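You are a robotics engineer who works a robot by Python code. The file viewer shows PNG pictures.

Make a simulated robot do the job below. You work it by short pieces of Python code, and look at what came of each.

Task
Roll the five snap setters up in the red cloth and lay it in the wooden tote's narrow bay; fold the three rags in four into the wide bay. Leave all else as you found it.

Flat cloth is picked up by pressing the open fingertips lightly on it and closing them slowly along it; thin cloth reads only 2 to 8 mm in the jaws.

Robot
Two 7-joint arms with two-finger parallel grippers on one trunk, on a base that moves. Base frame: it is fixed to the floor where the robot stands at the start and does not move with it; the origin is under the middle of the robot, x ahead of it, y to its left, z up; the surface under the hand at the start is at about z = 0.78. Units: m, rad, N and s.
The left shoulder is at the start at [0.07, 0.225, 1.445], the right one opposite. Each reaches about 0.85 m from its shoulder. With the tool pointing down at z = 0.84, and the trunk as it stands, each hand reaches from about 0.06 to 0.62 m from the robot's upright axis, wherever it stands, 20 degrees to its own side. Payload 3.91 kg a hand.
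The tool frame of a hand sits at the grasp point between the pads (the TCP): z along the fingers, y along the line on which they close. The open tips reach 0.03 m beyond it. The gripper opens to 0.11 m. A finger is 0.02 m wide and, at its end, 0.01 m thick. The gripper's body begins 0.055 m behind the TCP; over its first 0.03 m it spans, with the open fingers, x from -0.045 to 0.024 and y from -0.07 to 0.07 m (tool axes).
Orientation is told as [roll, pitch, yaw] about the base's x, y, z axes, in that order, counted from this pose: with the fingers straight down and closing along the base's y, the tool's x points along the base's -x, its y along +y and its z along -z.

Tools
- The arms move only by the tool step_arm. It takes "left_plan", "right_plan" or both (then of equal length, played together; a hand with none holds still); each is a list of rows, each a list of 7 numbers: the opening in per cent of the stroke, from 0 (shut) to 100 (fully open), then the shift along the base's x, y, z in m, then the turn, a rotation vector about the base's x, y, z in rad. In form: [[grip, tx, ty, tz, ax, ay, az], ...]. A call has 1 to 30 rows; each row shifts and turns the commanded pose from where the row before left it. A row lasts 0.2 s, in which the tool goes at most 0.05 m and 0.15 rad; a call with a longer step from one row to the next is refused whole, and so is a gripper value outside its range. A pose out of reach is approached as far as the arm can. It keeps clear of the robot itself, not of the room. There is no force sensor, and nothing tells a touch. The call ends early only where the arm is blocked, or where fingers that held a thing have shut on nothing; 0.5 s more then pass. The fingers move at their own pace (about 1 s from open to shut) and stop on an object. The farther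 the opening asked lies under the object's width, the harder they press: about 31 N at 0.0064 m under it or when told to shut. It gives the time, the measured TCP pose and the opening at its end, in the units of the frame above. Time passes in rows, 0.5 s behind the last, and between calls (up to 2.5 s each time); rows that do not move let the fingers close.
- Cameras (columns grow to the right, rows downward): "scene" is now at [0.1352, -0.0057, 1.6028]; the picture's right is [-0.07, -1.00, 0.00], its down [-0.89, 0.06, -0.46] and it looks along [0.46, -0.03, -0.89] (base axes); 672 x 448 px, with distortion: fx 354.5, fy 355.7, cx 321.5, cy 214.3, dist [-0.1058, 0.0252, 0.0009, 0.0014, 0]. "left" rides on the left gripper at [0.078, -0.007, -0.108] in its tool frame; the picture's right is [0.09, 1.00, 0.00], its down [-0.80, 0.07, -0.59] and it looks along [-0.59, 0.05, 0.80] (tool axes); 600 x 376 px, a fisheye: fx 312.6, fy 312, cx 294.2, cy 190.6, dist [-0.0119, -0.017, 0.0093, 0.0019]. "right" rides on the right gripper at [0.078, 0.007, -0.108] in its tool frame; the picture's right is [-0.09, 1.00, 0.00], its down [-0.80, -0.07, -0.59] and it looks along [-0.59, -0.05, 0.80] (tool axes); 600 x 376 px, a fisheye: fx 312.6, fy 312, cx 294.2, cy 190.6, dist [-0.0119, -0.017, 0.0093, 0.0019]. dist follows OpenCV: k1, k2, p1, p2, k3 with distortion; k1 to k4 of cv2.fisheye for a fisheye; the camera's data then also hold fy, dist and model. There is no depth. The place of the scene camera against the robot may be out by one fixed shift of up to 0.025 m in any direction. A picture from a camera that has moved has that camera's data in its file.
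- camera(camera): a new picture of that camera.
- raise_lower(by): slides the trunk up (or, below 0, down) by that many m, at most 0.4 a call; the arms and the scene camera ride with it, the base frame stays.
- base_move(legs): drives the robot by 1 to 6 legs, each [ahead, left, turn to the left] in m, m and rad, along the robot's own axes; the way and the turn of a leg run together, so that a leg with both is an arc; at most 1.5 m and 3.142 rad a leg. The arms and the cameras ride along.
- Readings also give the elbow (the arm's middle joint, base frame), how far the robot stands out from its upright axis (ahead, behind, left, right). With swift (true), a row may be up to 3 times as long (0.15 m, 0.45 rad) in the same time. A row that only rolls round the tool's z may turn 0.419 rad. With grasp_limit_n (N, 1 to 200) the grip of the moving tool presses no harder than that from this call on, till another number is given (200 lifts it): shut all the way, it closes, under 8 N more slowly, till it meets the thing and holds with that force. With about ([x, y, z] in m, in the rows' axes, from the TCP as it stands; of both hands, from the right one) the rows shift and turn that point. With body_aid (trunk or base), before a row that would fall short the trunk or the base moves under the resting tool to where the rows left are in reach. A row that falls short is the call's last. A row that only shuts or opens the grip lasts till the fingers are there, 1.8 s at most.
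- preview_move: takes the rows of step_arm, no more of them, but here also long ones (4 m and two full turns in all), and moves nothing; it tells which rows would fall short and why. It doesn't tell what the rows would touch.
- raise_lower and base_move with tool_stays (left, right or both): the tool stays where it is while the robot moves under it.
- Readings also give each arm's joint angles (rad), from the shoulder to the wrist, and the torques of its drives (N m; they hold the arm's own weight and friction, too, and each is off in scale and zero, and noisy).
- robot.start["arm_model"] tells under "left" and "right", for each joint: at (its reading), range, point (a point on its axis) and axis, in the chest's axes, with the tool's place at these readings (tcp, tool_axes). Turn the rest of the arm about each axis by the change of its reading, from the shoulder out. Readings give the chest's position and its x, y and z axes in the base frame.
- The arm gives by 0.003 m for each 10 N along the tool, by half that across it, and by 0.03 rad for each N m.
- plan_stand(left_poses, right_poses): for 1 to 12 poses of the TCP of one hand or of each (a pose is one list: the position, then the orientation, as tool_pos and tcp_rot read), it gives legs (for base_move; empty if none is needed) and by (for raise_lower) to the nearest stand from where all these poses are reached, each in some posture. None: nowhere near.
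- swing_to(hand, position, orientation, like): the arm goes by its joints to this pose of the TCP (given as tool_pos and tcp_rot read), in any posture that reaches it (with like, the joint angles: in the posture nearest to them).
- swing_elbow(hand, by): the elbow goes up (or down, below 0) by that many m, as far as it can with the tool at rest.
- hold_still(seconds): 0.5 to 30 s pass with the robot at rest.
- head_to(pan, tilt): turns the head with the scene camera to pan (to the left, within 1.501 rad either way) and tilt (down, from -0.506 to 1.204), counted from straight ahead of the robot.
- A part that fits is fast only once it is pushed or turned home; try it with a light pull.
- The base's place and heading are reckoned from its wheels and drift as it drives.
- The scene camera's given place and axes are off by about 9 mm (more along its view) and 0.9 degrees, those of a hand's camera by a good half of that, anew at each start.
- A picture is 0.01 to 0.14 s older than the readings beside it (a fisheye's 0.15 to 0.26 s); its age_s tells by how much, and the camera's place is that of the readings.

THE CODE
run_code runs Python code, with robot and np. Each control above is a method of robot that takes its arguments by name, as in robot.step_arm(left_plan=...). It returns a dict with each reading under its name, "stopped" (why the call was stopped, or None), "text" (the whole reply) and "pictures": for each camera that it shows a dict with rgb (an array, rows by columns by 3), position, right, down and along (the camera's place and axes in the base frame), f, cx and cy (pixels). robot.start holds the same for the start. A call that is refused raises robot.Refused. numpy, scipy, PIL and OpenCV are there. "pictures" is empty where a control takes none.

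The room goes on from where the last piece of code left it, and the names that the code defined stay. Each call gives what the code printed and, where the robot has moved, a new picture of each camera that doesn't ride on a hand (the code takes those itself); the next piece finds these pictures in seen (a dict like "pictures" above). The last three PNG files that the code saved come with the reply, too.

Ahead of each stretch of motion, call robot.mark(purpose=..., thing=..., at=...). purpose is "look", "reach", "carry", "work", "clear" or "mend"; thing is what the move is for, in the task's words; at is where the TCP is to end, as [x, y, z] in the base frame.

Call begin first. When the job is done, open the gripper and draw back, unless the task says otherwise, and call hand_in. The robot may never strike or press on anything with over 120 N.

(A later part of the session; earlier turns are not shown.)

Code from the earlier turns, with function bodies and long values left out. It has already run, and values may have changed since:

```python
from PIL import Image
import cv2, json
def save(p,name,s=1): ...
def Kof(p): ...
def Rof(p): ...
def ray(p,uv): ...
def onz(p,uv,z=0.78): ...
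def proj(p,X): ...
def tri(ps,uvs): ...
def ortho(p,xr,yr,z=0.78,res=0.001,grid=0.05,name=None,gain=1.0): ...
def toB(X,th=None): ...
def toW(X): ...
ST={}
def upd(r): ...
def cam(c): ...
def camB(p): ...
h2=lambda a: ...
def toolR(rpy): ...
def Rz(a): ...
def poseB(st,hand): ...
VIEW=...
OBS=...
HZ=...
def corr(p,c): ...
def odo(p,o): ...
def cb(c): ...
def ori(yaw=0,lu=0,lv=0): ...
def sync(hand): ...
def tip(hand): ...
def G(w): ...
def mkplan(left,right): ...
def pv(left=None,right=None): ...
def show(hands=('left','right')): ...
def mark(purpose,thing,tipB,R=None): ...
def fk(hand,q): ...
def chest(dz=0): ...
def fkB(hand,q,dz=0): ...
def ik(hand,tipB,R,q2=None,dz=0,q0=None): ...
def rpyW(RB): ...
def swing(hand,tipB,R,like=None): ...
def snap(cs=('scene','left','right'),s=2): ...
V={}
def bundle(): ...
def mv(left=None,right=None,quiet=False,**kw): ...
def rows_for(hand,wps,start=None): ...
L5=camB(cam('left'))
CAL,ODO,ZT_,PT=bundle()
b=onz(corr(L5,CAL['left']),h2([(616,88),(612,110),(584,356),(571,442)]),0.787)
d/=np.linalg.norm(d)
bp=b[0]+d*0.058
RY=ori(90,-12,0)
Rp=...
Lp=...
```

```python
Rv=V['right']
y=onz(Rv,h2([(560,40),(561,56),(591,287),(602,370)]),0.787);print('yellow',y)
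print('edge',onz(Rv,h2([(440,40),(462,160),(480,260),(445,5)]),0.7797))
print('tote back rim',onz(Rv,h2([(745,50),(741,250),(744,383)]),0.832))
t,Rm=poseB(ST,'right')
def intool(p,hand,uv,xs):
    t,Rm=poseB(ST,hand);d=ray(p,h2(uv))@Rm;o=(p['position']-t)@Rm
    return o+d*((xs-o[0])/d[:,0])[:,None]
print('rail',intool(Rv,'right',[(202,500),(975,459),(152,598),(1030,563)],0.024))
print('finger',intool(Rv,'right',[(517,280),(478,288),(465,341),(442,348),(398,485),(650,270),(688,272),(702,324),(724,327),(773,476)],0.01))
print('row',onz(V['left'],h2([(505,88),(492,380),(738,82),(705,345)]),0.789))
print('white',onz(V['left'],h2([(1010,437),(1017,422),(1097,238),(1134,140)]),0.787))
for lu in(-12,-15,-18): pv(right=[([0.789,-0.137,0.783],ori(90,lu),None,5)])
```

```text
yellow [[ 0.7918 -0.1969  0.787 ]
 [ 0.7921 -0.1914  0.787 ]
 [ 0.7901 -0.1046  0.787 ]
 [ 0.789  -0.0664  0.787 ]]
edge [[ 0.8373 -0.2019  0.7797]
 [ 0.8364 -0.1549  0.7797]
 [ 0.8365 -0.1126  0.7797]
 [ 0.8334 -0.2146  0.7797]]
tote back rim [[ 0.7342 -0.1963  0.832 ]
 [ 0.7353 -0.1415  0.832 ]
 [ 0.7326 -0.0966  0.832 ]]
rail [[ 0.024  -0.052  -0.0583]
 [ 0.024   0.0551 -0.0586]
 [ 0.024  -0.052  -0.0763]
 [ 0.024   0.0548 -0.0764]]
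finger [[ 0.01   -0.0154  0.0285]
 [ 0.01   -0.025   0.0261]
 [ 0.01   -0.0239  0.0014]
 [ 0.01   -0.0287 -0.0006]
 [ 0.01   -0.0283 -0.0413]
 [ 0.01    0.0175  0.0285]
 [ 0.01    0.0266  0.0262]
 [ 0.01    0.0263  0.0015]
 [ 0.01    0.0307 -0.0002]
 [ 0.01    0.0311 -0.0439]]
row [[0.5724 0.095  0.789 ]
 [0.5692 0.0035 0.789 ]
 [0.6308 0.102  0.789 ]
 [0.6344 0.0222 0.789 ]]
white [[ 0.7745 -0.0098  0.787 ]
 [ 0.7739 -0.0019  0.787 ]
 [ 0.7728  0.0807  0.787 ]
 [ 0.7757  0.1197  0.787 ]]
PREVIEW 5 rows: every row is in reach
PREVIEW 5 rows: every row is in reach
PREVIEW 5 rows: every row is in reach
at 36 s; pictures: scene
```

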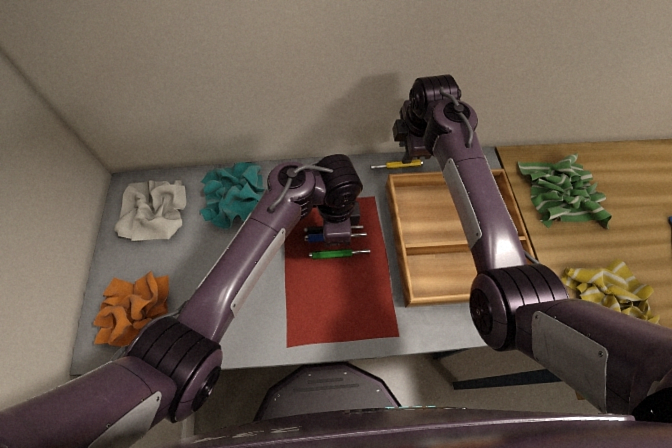

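```python
RY=ori(91,-12,0)
Rp=[([0.785,-0.139,0.815],RY,G(0.031),2),([0.7905,-0.139,0.785],RY,G(0.031),3),(None,None,G(0.027),2),([0.7905,-0.139,0.783],None,G(0.008),6)]
Lp=[([0.6025,0.043,0.785],ori(-90),0,4),(None,None,0,1)]
mark('carry','blue snap setter',[0.6025,0.043,0.785])
mv(left=Lp,right=Rp[:2])
mark('reach','yellow snap setter',[0.7905,-0.139,0.783],RY)
mv(left=[(None,None,G(0.021),1),(None,None,None,3),([0.6025,0.046,0.808],None,None,2),([0.6025,0.055,0.81],None,G(0.092),2),(None,None,None,2)],right=Rp[2:]+[(None,None,0,1)])
snap(('left','right'))
```

```text
left tip [0.6021 0.0429 0.7852] err [-0.0003 -0.      0.0002] rerr 0.009 w 0.0151 q [ 0.38 -0.11 -0.59  1.05 -0.71 -1.38 -0.29] elb [0.341 0.263 1.082]
right tip [ 0.7904 -0.1384  0.7851] err [0.0001 0.0006 0.0002] rerr 0.012 w 0.0312 q [ 0.59  0.02 -0.04  0.73 -0.07 -1.11 -1.48] elb [ 0.398 -0.148  1.113]
left tip [0.6015 0.0553 0.8101] err [-0.0009  0.0003  0.0001] rerr 0.009 w 0.0922 q [ 0.34 -0.11 -0.5   1.16 -0.79 -1.48 -0.28] elb [0.328 0.262 1.076]
right tip [ 0.7908 -0.1383  0.7837] err [0.0004 0.0006 0.0008] rerr 0.002 w 0.0158 q [ 0.6   0.02 -0.04  0.72 -0.08 -1.1  -1.48] elb [ 0.399 -0.149  1.114]
at 41 s; pictures: scene, left.png, right.png
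```

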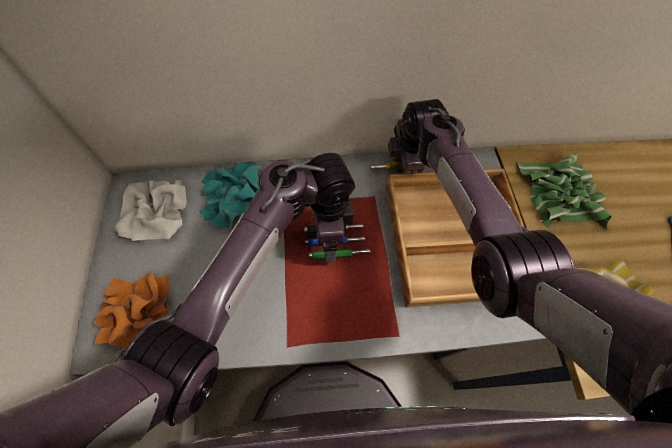

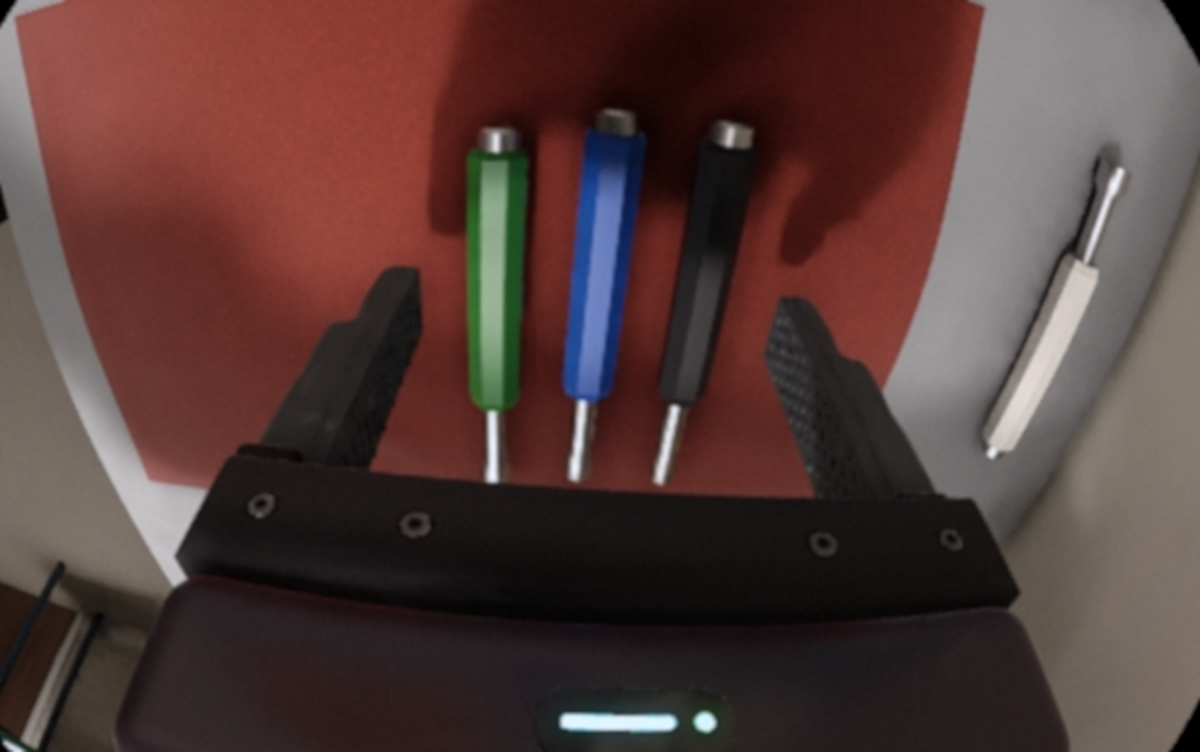

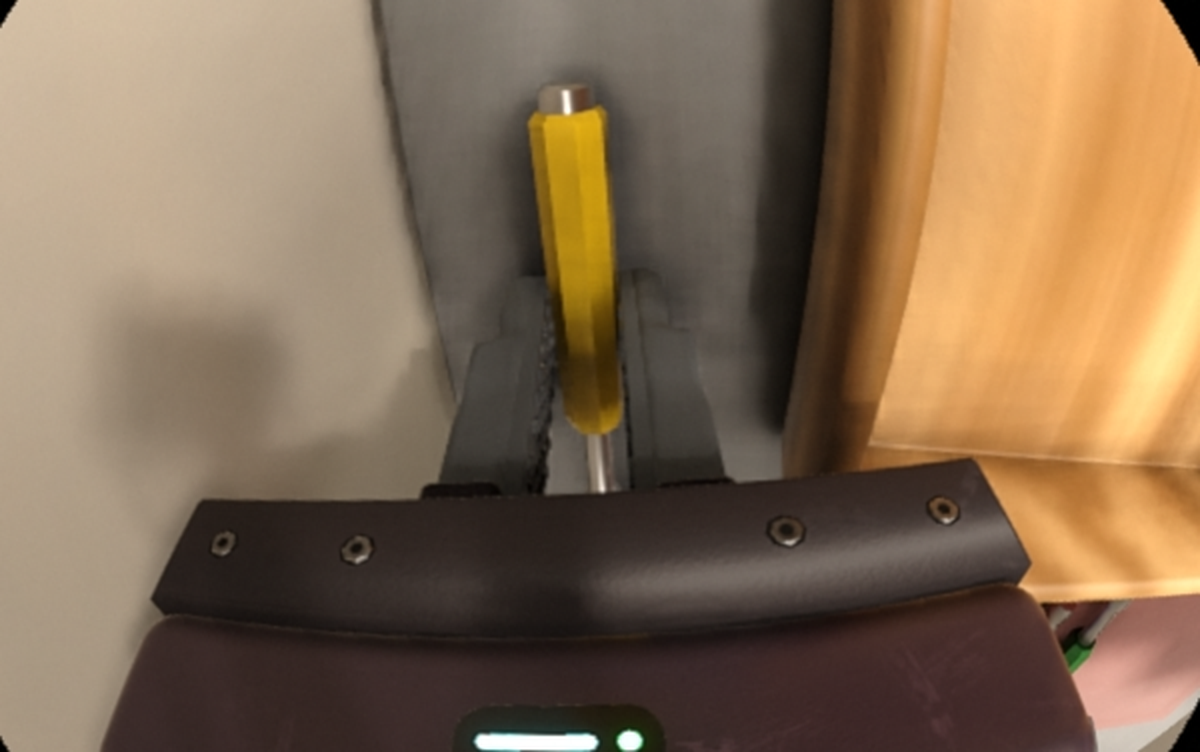

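```python
mark('work','snap setters (slide together on the red cloth)',[0.603,0.05,0.7845])
mv(left=[([0.603,0.05,0.7845],None,G(0.092),3),(None,None,G(0.08),2),(None,None,G(0.043),10),(None,None,None,1)],grasp_limit_n=6)
snap(('left',))
```

```text
left tip [0.6019 0.0504 0.7848] err [-0.0011  0.0004  0.0003] rerr 0.007 w 0.0466 q [ 0.38 -0.09 -0.58  1.07 -0.73 -1.38 -0.29] elb [0.339 0.267 1.08 ]
at 47 s; pictures: scene, left.png
```

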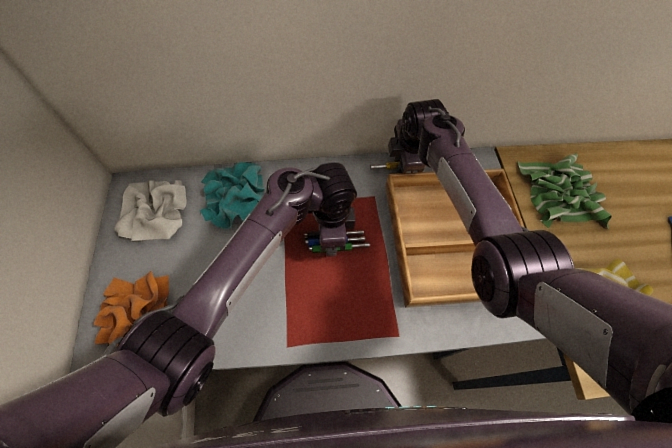

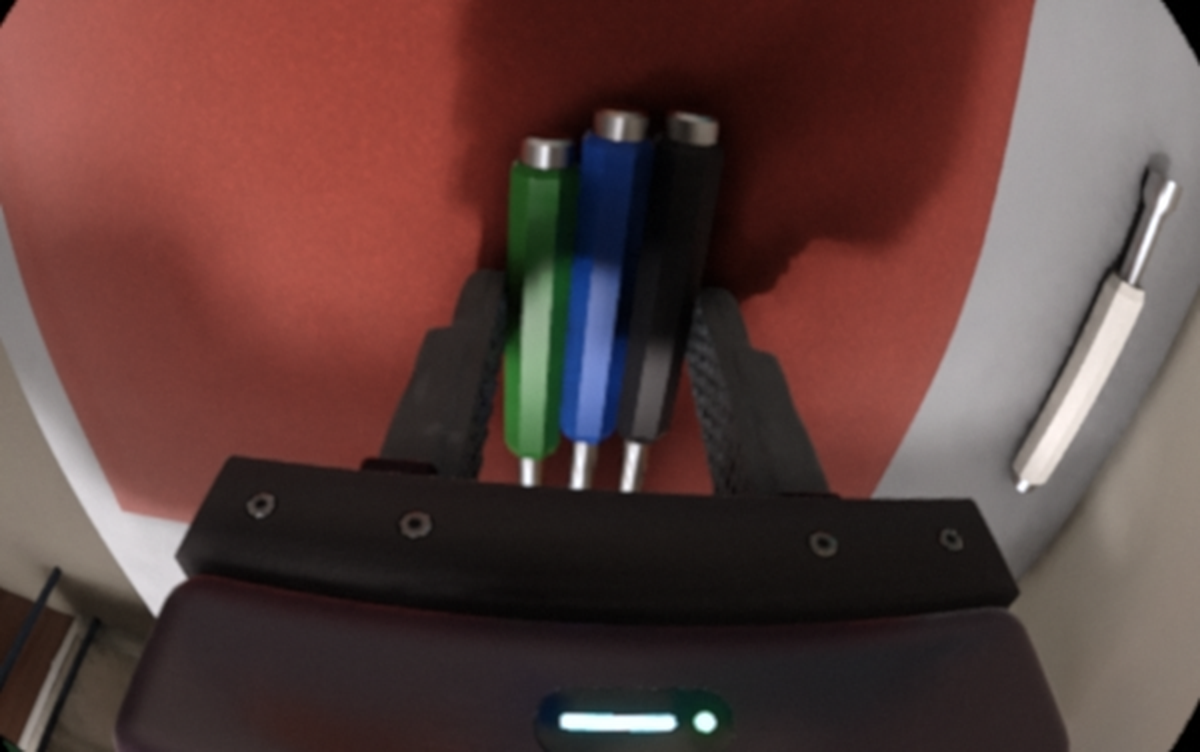

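```python
RP=ori(90,-4,-18)
Lp=[(None,None,G(0.056),1),(None,None,None,2),([0.603,0.056,0.83],None,None,2),([0.62,0.29,0.86],None,G(0.05),7)]
Rp=[(None,None,0,3),([0.787,-0.135,0.82],None,0,2),([0.778,-0.03,0.835],None,0,4),([0.746,0.04,0.825],ori(90,-12),0,3),([0.745,0.048,0.80],None,0,2),([0.745,0.048,0.7845],None,0,2)]
pv(left=Lp,right=Rp)
pv(right=[([0.787,-0.135,0.82],None,0,2),([0.746,0.04,0.825],ori(90,-12),0,5),([0.745,0.048,0.7845],None,0,2),([0.75,0.048,0.81],None,0,2),([0.76,0.045,0.81],RP,0,3),([0.76,0.045,0.784],RP,0,2),([0.755,0.045,0.83],RP,0,2),([0.603,0.04,0.83],ori(90,0,-18),0,5),([0.603,0.04,0.80],None,0,2)]);
```

```text
PREVIEW 16 rows: left hand would fall short: row 8, 9, 10, 11, 12 (row 8: the arm would meet the robot's body; short by 0.041 m and 0.0 rad; another posture of the arm reaches the last pose; with body_aid the robot looks for a place from which the rows are in reach)
  long rows right 0.0507 0.114
PREVIEW 25 rows: right hand would fall short: row 21, 22, 23, 24, 25 (row 21: the arm would meet the other arm; short by 0.041 m and 0.017 rad; the last pose is in reach with the trunk moved by -0.25 m; with body_aid the robot looks for a place from which the rows are in reach)
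at 47 s; pictures: scene
```

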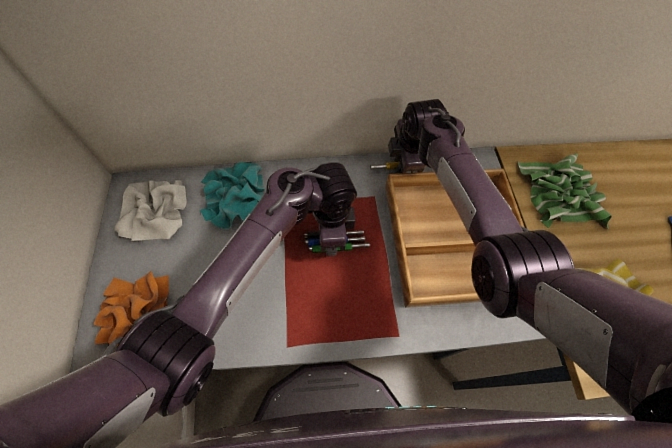

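```python
for tgt,R_ in[([0.67,0.27,0.86],ori(-90)),([0.62,0.27,0.85],ori(-90,0,15)),([0.66,0.25,0.85],ori(-90,0,15)),([0.64,0.27,0.85],ori(-90,-10,10))]:
    Lp=[(None,None,G(0.056),1),(None,None,None,2),([0.605,0.058,0.815],None,None,2),(tgt,R_,G(0.05),7)]
    pv(left=Lp,right=Rp)
```

```text
PREVIEW 16 rows: every row is in reach
PREVIEW 16 rows: every row is in reach
PREVIEW 16 rows: every row is in reach
PREVIEW 16 rows: every row is in reach
at 47 s; pictures: scene
```

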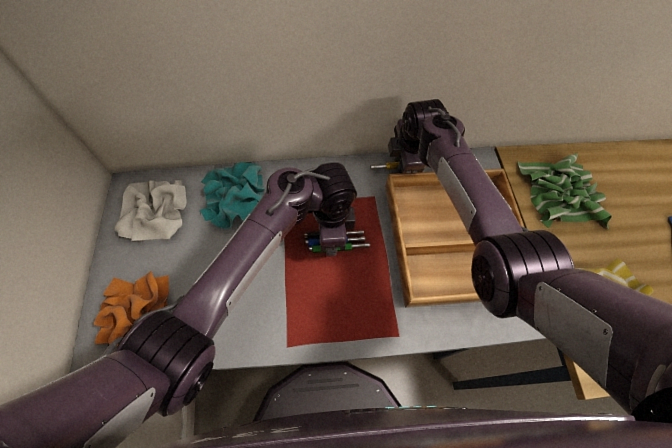

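```python
Lp=[(None,None,G(0.056),1),(None,None,None,2),([0.605,0.058,0.815],None,None,2),([0.66,0.25,0.85],ori(-90,0,12),G(0.05),7)]
mark('carry','yellow snap setter',[0.745,0.048,0.7845],ori(90,-12))
mv(left=Lp,right=Rp)
snap(('left','right'))
```

```text
left tip [0.6589 0.2503 0.8501] err [-0.0008  0.0005  0.0001] rerr 0.013 w 0.0485 q [ 0.37 -0.17  0.42  1.25 -1.21 -1.67 -0.7 ] elb [0.338 0.263 1.078]
right tip [0.7456 0.0485 0.7844] err [ 0.0008  0.0007 -0.    ] rerr 0.008 w 0.0157 q [ 0.52 -0.18 -0.39  0.79  0.12 -1.15 -1.26] elb [ 0.377 -0.082  1.104]
at 51 s; pictures: scene, left.png, right.png
```

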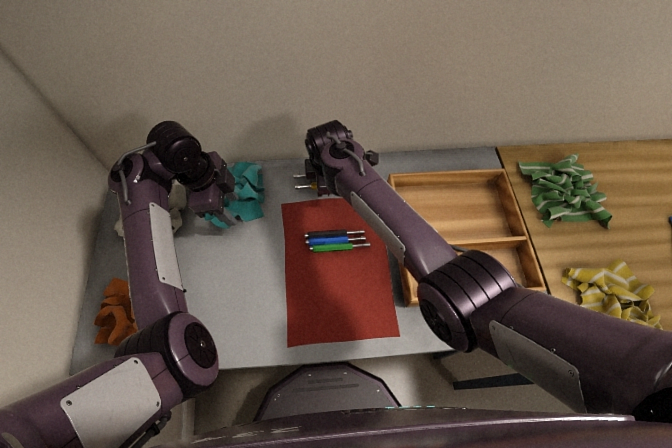

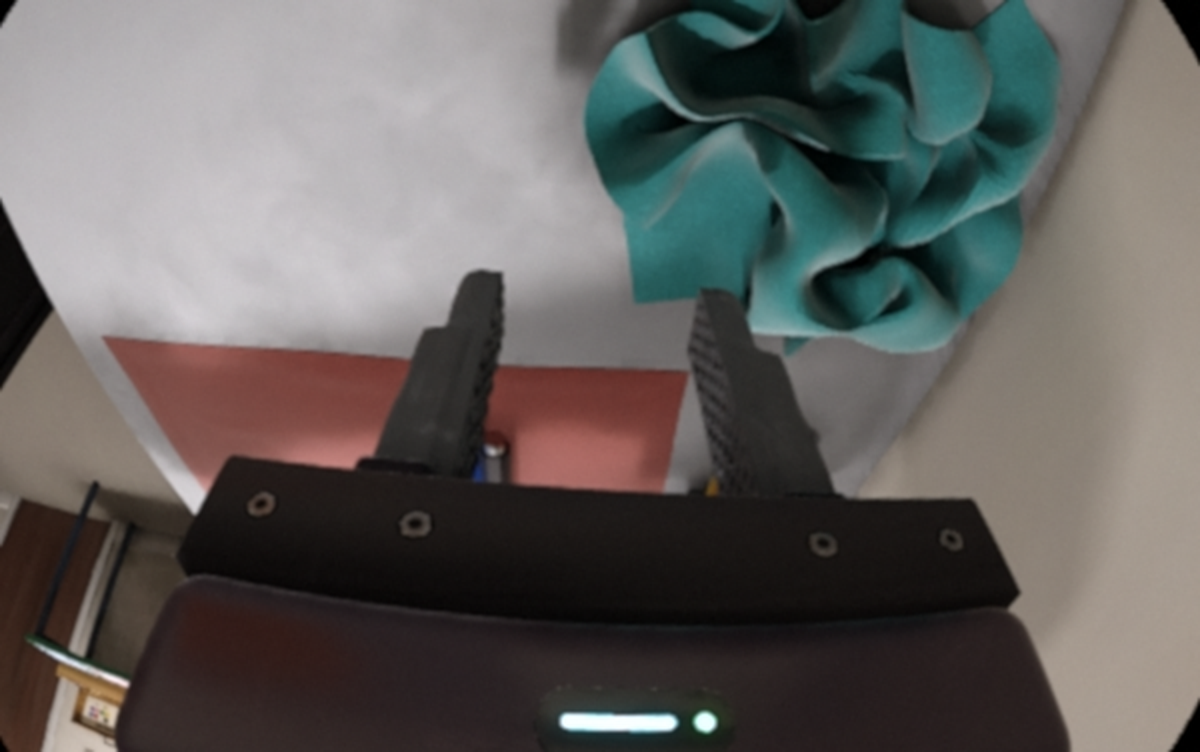

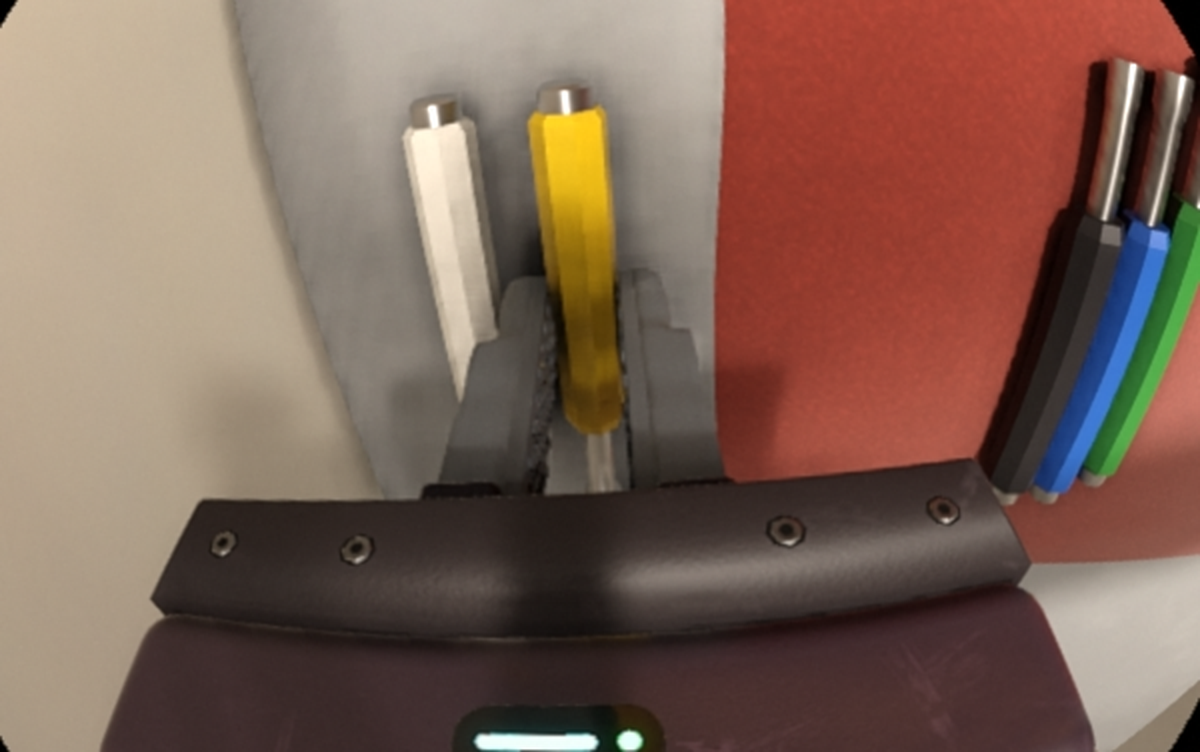

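```python
TEALV=V['left']
print(onz(V['right'],h2([(435,100),(465,335),(565,90),(592,430)]),0.7872))
RP=ori(90,-3,-16)
Rp=[(None,None,G(0.022),1),(None,None,None,2),([0.743,0.048,0.81],None,None,2),([0.76,0.046,0.812],RP,G(0.066),3),(None,None,None,1),([0.761,0.046,0.7845],RP,G(0.064),3),(None,None,G(0.05),2),([0.761,0.046,0.7835],None,G(0.024),8),(None,None,0,1)]
pv(right=Rp)
mark('reach','white and yellow snap setters',[0.761,0.046,0.7835],RP)
mv(right=Rp,grasp_limit_n=14)
snap(('right',))
```

```text
[[ 0.7746 -0.0081  0.7872]
 [ 0.779   0.0565  0.7872]
 [ 0.7437 -0.0075  0.7872]
 [ 0.746   0.0875  0.7872]]
PREVIEW 23 rows: every row is in reach
right tip [0.7623 0.0463 0.7837] err [0.0014 0.0003 0.0002] rerr 0.007 w 0.0305 q [ 0.74 -0.2   0.06  0.45 -0.2  -1.11 -1.31] elb [ 0.427 -0.086  1.144]
at 67 s; pictures: scene, right.png
```

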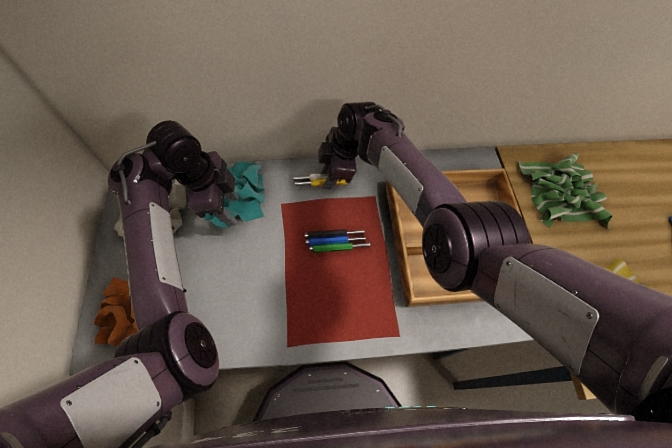

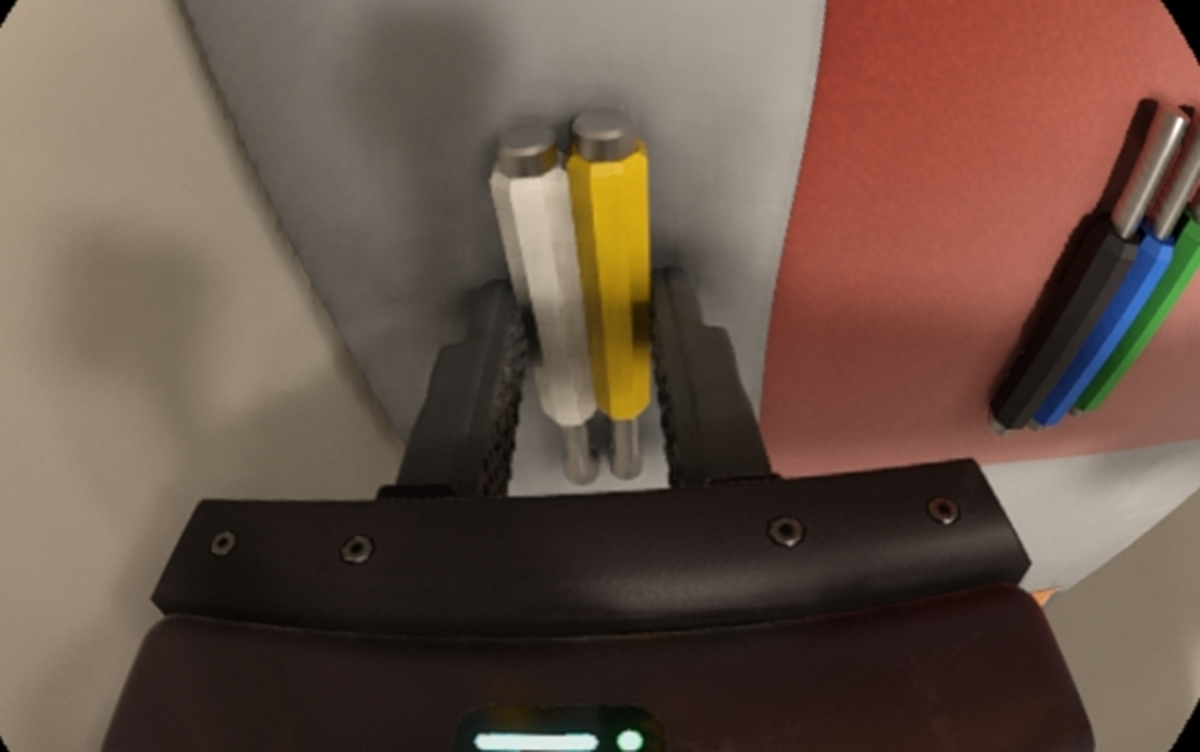

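```python
RP2=ori(90,-1,-16)
Rp=[([0.758,0.046,0.82],None,0,3),([0.62,0.046,0.828],RP2,0,6),([0.6025,0.046,0.812],None,0,3)]
pv(right=Rp)
mark('carry','white and yellow snap setters',[0.6025,0.046,0.801],RP2)
mv(right=Rp)
snap(('right','left'))
ortho(V['right'],(0.52,0.72),(-0.08,0.17),z=0.792,res=0.00025,grid=0.01,name='o1.png');
```

```text
PREVIEW 12 rows: every row is in reach
right tip [0.6026 0.0464 0.8121] err [0.0002 0.0005 0.0001] rerr 0.009 w 0.0305 q [ 0.16 -0.11 -0.06  1.35 -1.05 -1.37 -0.44] elb [ 0.282 -0.108  1.058]
at 73 s; pictures: scene, right.png, left.png, o1.png
```

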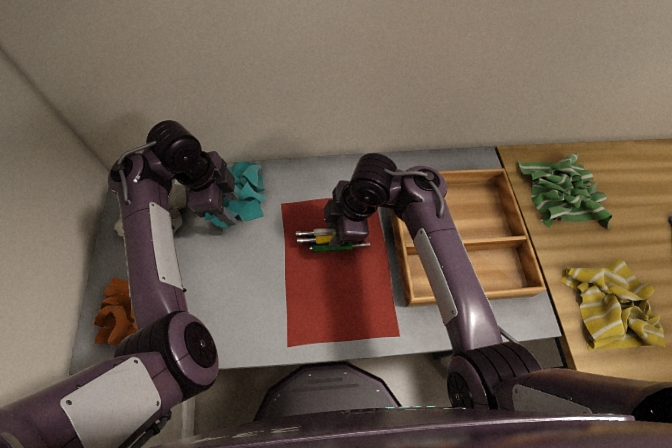

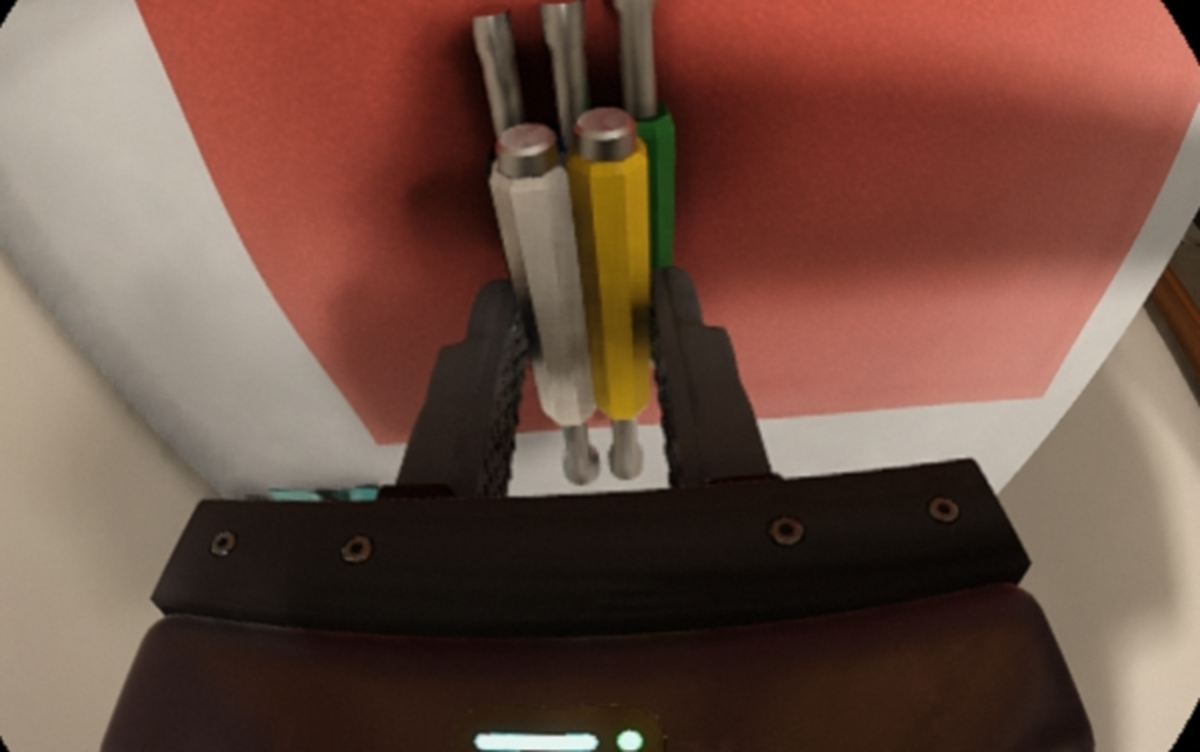

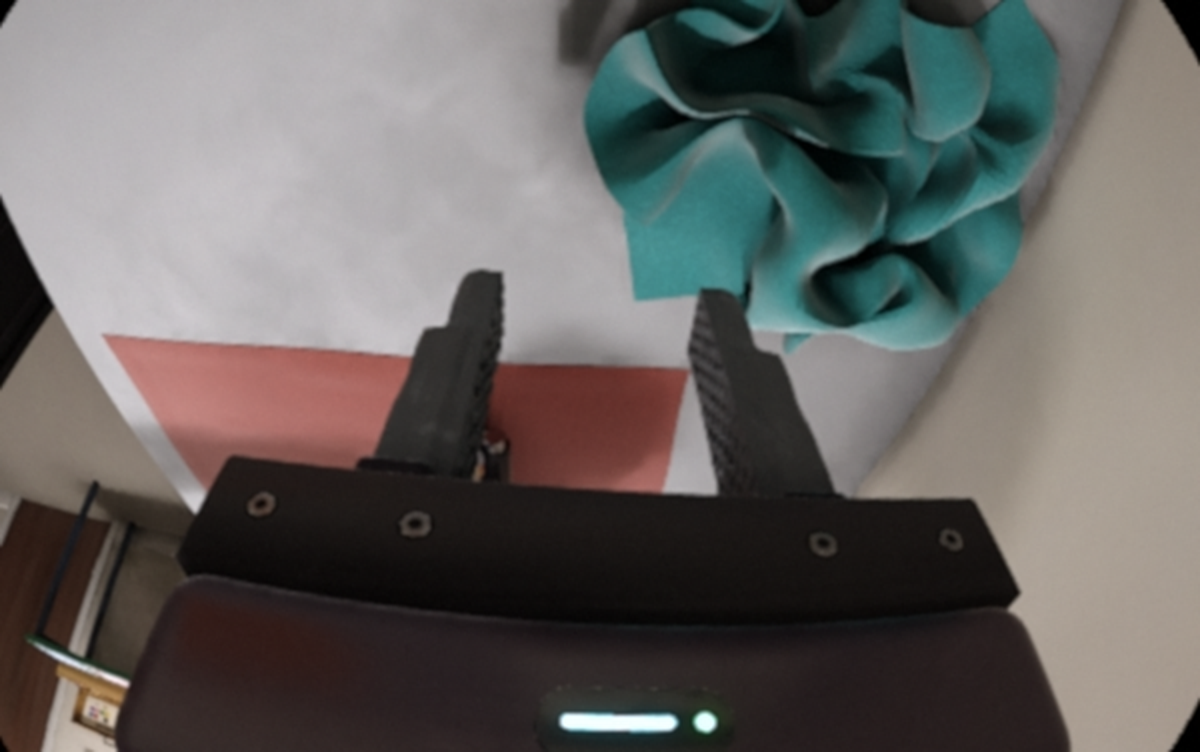

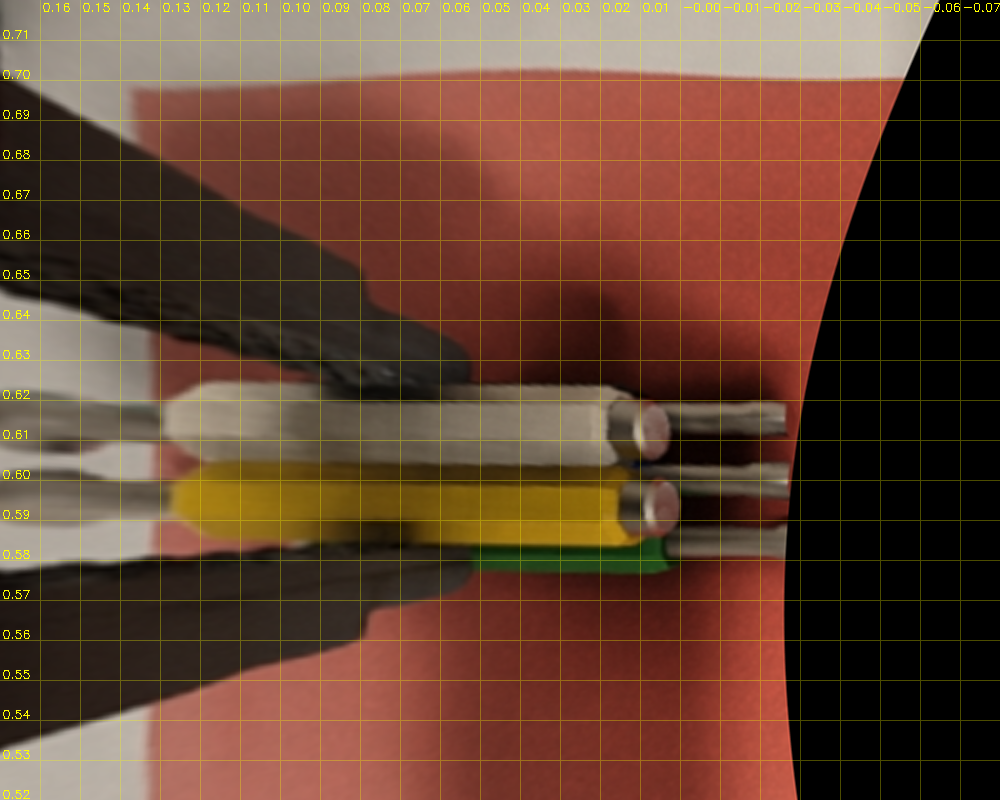

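```python
mv(right=[([0.6005,0.046,0.8005],None,0,4)])
mark('clear','white and yellow snap setters',[0.6,0.04,0.835],RP2)
mv(right=[(None,None,G(0.038),1),([0.6005,0.044,0.835],None,None,3)])
snap(('right',))
```

```text
right tip [0.601  0.0465 0.801 ] err [0.0006 0.0005 0.0006] rerr 0.008 w 0.0305 q [ 0.16 -0.08 -0.1   1.32 -1.01 -1.33 -0.45] elb [ 0.282 -0.117  1.057]
right tip [0.6003 0.0444 0.8351] err [-0.0001  0.0005  0.0002] rerr 0.008 w 0.0374 q [ 0.18 -0.16  0.01  1.37 -1.26 -1.45 -0.29] elb [ 0.288 -0.096  1.062]
at 78 s; pictures: scene, right.png
```

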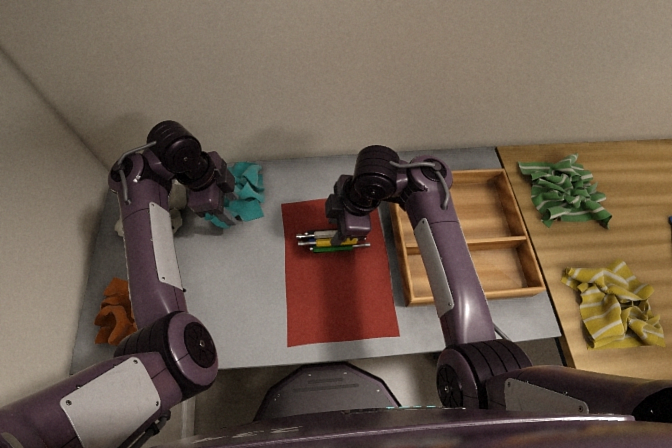

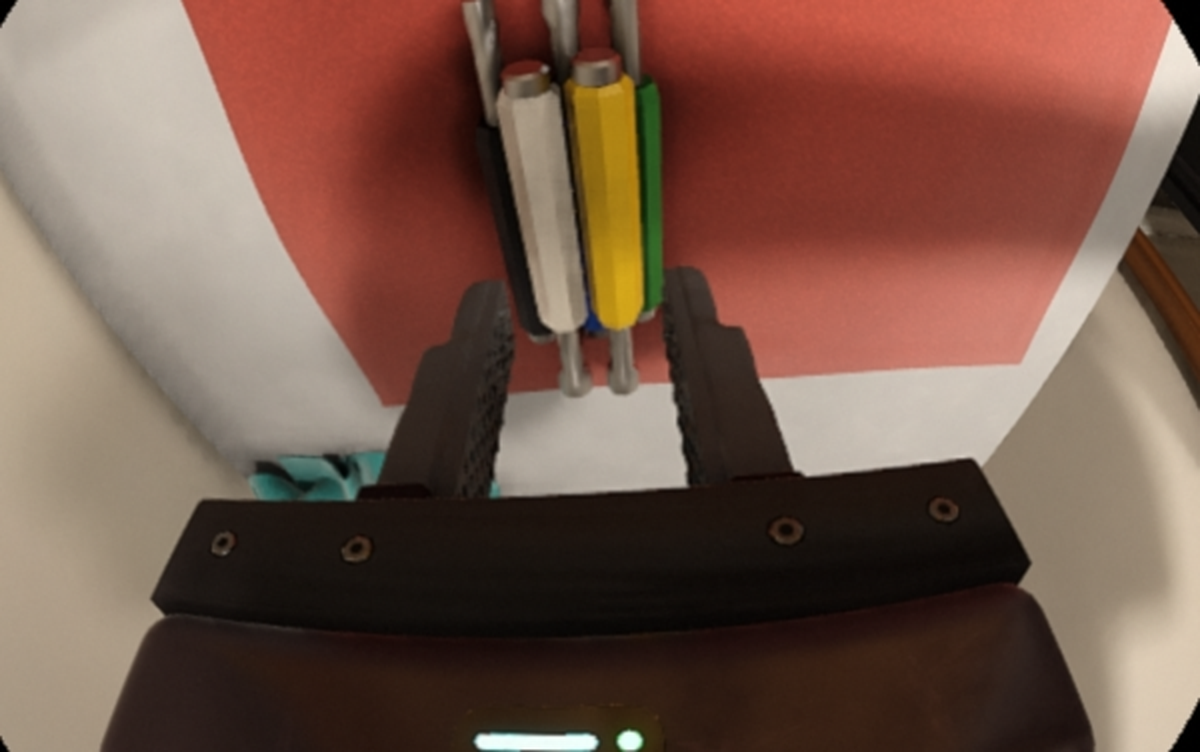

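```python
snap(('scene',))
ortho(V['scene'],(0.34,0.78),(-0.15,0.25),z=0.781,res=0.0005,grid=0.02,name='o1.png',gain=1.3);
print('FL',onz(V['right'],h2([(383,407)]),0.781),onz(TEALV,h2([(687,372)]),0.781))
def fam(hand,tipB,R,dz=0):
    out=[]
    for q2,q0 in[(-0.1,[0.3,-0.1,0,1.2,0,-1.3,0]),(0.1,[0.3,0.1,-0.3,1.2,-0.5,-1.3,0]),(0.3,[0.3,0.3,-0.6,1.2,-0.5,-1.3,0]),(0.6,[0.3,0.5,-0.6,1.2,-0.5,-1.3,0])]:
        q0=list(q0);q0[6]=ST[hand+'_joint angles'][6]
        q,e,el=ik(hand,tipB,R,q2,dz,q0);print('  ',q.round(2),'err %.4f'%e,el.round(3))
for hand,v,yaw in(('left',0.12,-90),('right',-0.03,90)):
    for u,z,lu in[(0.68,0.781,0),(0.59,0.815,-45),(0.41,0.781,0),(0.68,0.80,20)]:
        print(hand,u,lu);fam(hand,[u,v,z],ori(yaw,lu))
```

```text
FL [[0.707  0.1549 0.781 ]] [[0.7047 0.1563 0.781 ]]
left 0.68 0
   [ 0.49 -0.1  -0.38  0.87 -0.43 -1.35 -0.76] err 0.0000 [0.372 0.269 1.095]
   [ 0.84 -0.01 -0.93  0.58 -1.08 -0.83  0.11] err 0.0000 [0.446 0.289 1.157]
   [ 0.84 -0.01 -0.94  0.58 -1.08 -0.83  0.11] err 0.0000 [0.446 0.289 1.157]
   [ 0.84 -0.01 -0.94  0.58 -1.08 -0.83  0.12] err 0.0001 [0.446 0.289 1.157]
left 0.59 -45
   [-0.34 -0.1  -0.56  1.63  0.62 -0.49 -1.72] err 0.0000 [0.131 0.266 1.064]
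   [-0.21  0.1  -0.78  1.61  0.73 -0.61 -1.49] err 0.0000 [0.167 0.322 1.053]
   [ 1.13  0.3  -2.24  1.66 -0.26 -1.2   0.88] err 0.0000 [0.474 0.381 1.214]
   [ 0.63  0.48 -1.81  1.63  0.64 -1.11 -0.37] err 0.0000 [0.373 0.427 1.123]
left 0.41 0
   [-0.17  0.25 -0.65  1.77 -0.78 -1.44 -0.11] err 0.0000 [0.181 0.369 1.057]
   [-0.17  0.25 -0.65  1.77 -0.77 -1.44 -0.12] err 0.0000 [0.18  0.369 1.057]
   [ 0.05  0.3  -0.8   1.68 -1.29 -1.32  0.52] err 0.0000 [0.244 0.381 1.059]
   [ 0.58  0.43 -1.44  1.68 -1.27 -0.91  1.05] err 0.0000 [0.372 0.413 1.115]
left 0.68 20
   [ 0.94 -0.28 -0.08  0.12 -0.01 -1.4  -1.27] err 0.0010 [0.459 0.223 1.194]
   [ 0.93 -0.28 -0.08  0.12 -0.02 -1.4  -1.27] err 0.0010 [0.459 0.223 1.194]
   [ 0.93 -0.28 -0.09  0.13 -0.03 -1.4  -1.26] err 0.0011 [0.459 0.223 1.194]
   [ 0.93 -0.27 -0.09  0.13 -0.04 -1.4  -1.25] err 0.0011 [0.459 0.224 1.193]
right 0.68 0
   [ 0.35 -0.1  -0.22  1.05  0.1  -1.42 -1.42] err 0.0000 [ 0.337 -0.109  1.076]
   [ 0.58  0.1  -0.46  0.85 -0.98 -1.18 -0.28] err 0.0000 [ 0.395 -0.164  1.109]
   [ 0.98  0.21 -1.4   0.76 -1.14 -0.4   0.41] err 0.0000 [ 0.465 -0.186  1.186]
   [ 0.98  0.21 -1.4   0.76 -1.14 -0.4   0.41] err 0.0000 [ 0.465 -0.187  1.186]
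right 0.59 -45
   [-0.45 -0.1  -0.31  1.76  0.38 -0.5  -1.75] err 0.0000 [ 0.102 -0.108  1.074]
   [-0.38  0.1  -0.48  1.75  0.48 -0.56 -1.55] err 0.0000 [ 0.121 -0.164  1.065]
   [ 1.35  0.3  -2.55  1.76 -0.21 -1.13  1.11] err 0.0000 [ 0.495 -0.221  1.269]
   [ 0.1   0.6  -1.19  1.73  0.67 -0.82 -0.87] err 0.0000 [ 0.25  -0.298  1.094]
right 0.41 0
   [-0.43 -0.1  -0.48  1.81  1.21 -1.27 -2.35] err 0.0000 [ 0.107 -0.105  1.072]
   [-0.43  0.1  -0.57  1.86  0.87 -1.38 -1.88] err 0.0000 [ 0.106 -0.163  1.07 ]
   [-0.35  0.3  -0.41  1.88 -0.73 -1.39 -0.36] err 0.0000 [ 0.134 -0.225  1.072]
   [ 0.18  0.6  -0.96  1.81 -1.25 -1.06  0.65] err 0.0000 [ 0.274 -0.299  1.099]
right 0.68 20
   [ 0.87 -0.1  -0.1   0.27 -0.57 -1.47 -0.87] err 0.0000 [ 0.456 -0.111  1.171]
   [ 0.91 -0.1  -0.12  0.2  -0.61 -1.43 -0.84] err 0.0000 [ 0.463 -0.112  1.181]
   [ 0.91 -0.1  -0.12  0.2  -0.61 -1.43 -0.84] err 0.0000 [ 0.463 -0.112  1.181]
   [ 0.91 -0.1  -0.12  0.2  -0.61 -1.43 -0.83] err 0.0001 [ 0.463 -0.112  1.181]
at 78 s; pictures: scene.png, o1.png
```

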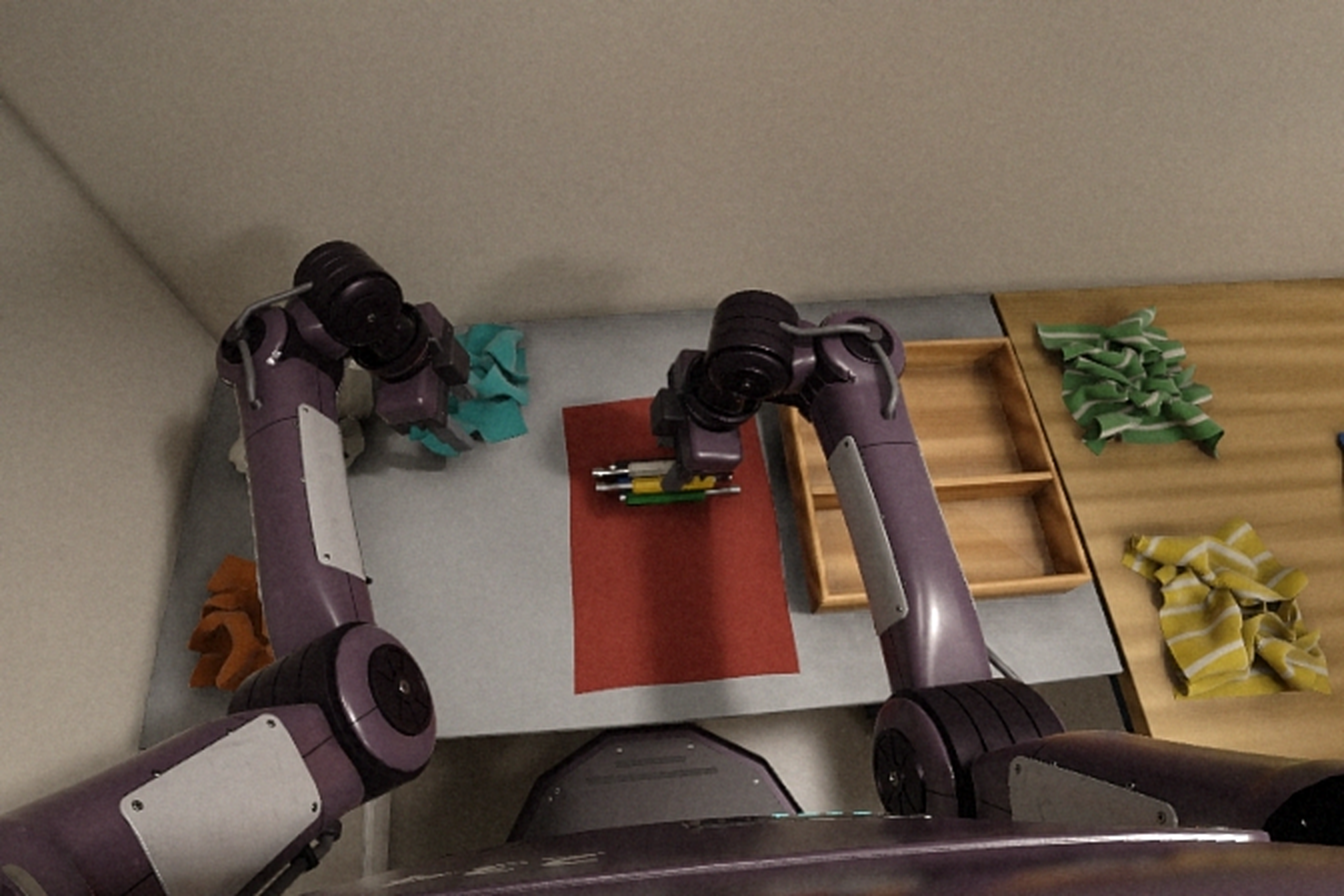

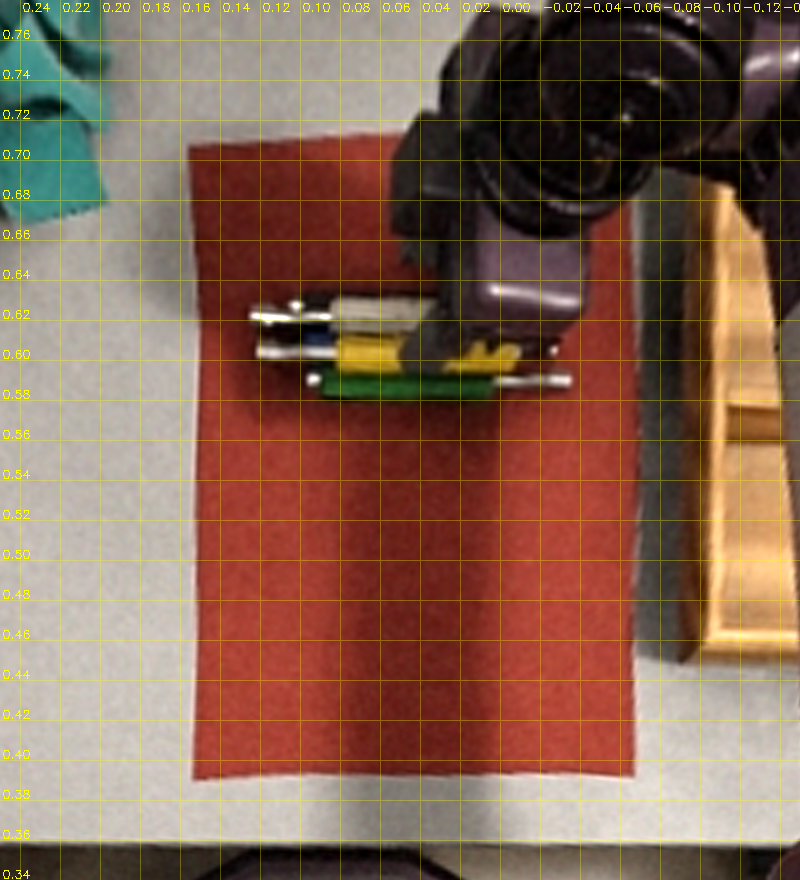

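```python
def both(seq,vl,vr,lv=0):
    Lw=[([u,vl,z],ori(-90,lu,lv),g,n) for (u,z,lu,g,n) in seq]
    Rw=[([u,vr,z],ori(90,lu,-lv),g,n) for (u,z,lu,g,n) in seq]
    return Lw,Rw
seq=[(0.688,0.82,0,G(0.03),5),(0.688,0.7795,0,G(0.03),2),(0.675,0.7795,0,0,1),(0.665,0.808,-8,0,2),(0.648,0.825,-18,0,2),(0.628,0.829,-28,0,2),(0.609,0.825,-38,0,2),(0.600,0.819,-45,0,2),(0.56,0.85,-45,G(0.02),2),(0.42,0.83,0,G(0.04),7),(0.41,0.78,0,G(0.04),2)]
for lv in(0,8):
    Lw,Rw=both(seq,0.122,-0.036,lv);pv(Lw,Rw)
```

```text
PREVIEW 29 rows: every row is in reach
PREVIEW 29 rows: every row is in reach
at 78 s; pictures: scene
```

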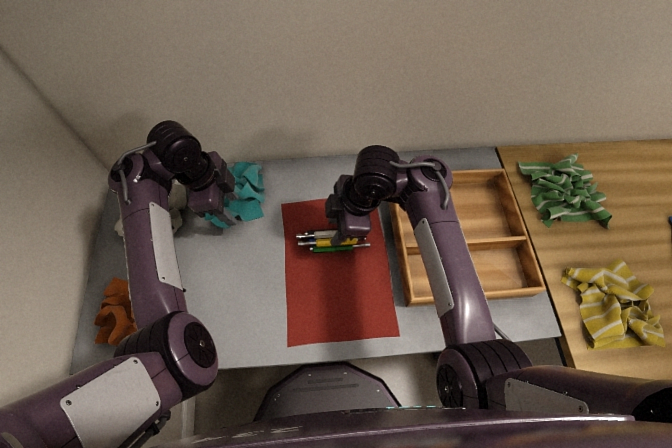

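```python
VL,VR=0.122,-0.036
Lw,Rw=both([(0.688,0.81,0,G(0.03),6),(0.688,0.795,0,G(0.03),2)],VL,VR)
Lw[0]=([0.686,0.128,0.825],ori(-90),G(0.03),6)
Rw[0]=([0.686,-0.033,0.825],ori(90),G(0.03),6)
mark('reach','red cloth (far edge)',[0.688,VR,0.7795])
mv(Lw,Rw)
snap(('left','right'))
def tipsO(hand,xr,yr,z=0.781,res=0.0003,name='o1.png',grid=0.01,gain=1.0):
    im=ortho(V[hand],xr,yr,z=z,res=res,grid=grid,gain=gain)
    t,Rm=poseB(ST,hand);w=ST[hand+'_grip_width']/2
    for s in(1,-1):
        pts=t+np.array([[.01,s*w,.03],[-.01,s*w,.03],[-.01,s*(w+.0095),.03],[.01,s*(w+.0095),.03]])@Rm.T
        px=np.c_[(yr[1]-pts[:,1])/res,(xr[1]-pts[:,0])/res].round().astype(np.int32);cv2.polylines(im,[px],True,(0,255,255),1)
    if name: Image.fromarray(im).save(name)
    return im
a=tipsO('left',(0.58,0.74),(0.04,0.2),name=None);b=tipsO('right',(0.58,0.74),(-0.11,0.05),name=None)
save(np.hstack([a,b]),'o1.png')
```

```text
left tip [0.6874 0.1217 0.795 ] err [-0.0004 -0.0003 -0.    ] rerr 0.008 w 0.0305 q [ 0.56 -0.07 -0.4   0.85 -0.71 -1.34 -0.51] elb [0.388 0.278 1.105]
right tip [ 0.6881 -0.0352  0.7947] err [ 0.0002  0.0008 -0.0003] rerr 0.004 w 0.0314 q [ 0.52  0.06 -0.31  0.93 -0.92 -1.31 -0.42] elb [ 0.381 -0.156  1.099]
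at 81 s; pictures: scene, left.png, right.png, o1.png
```

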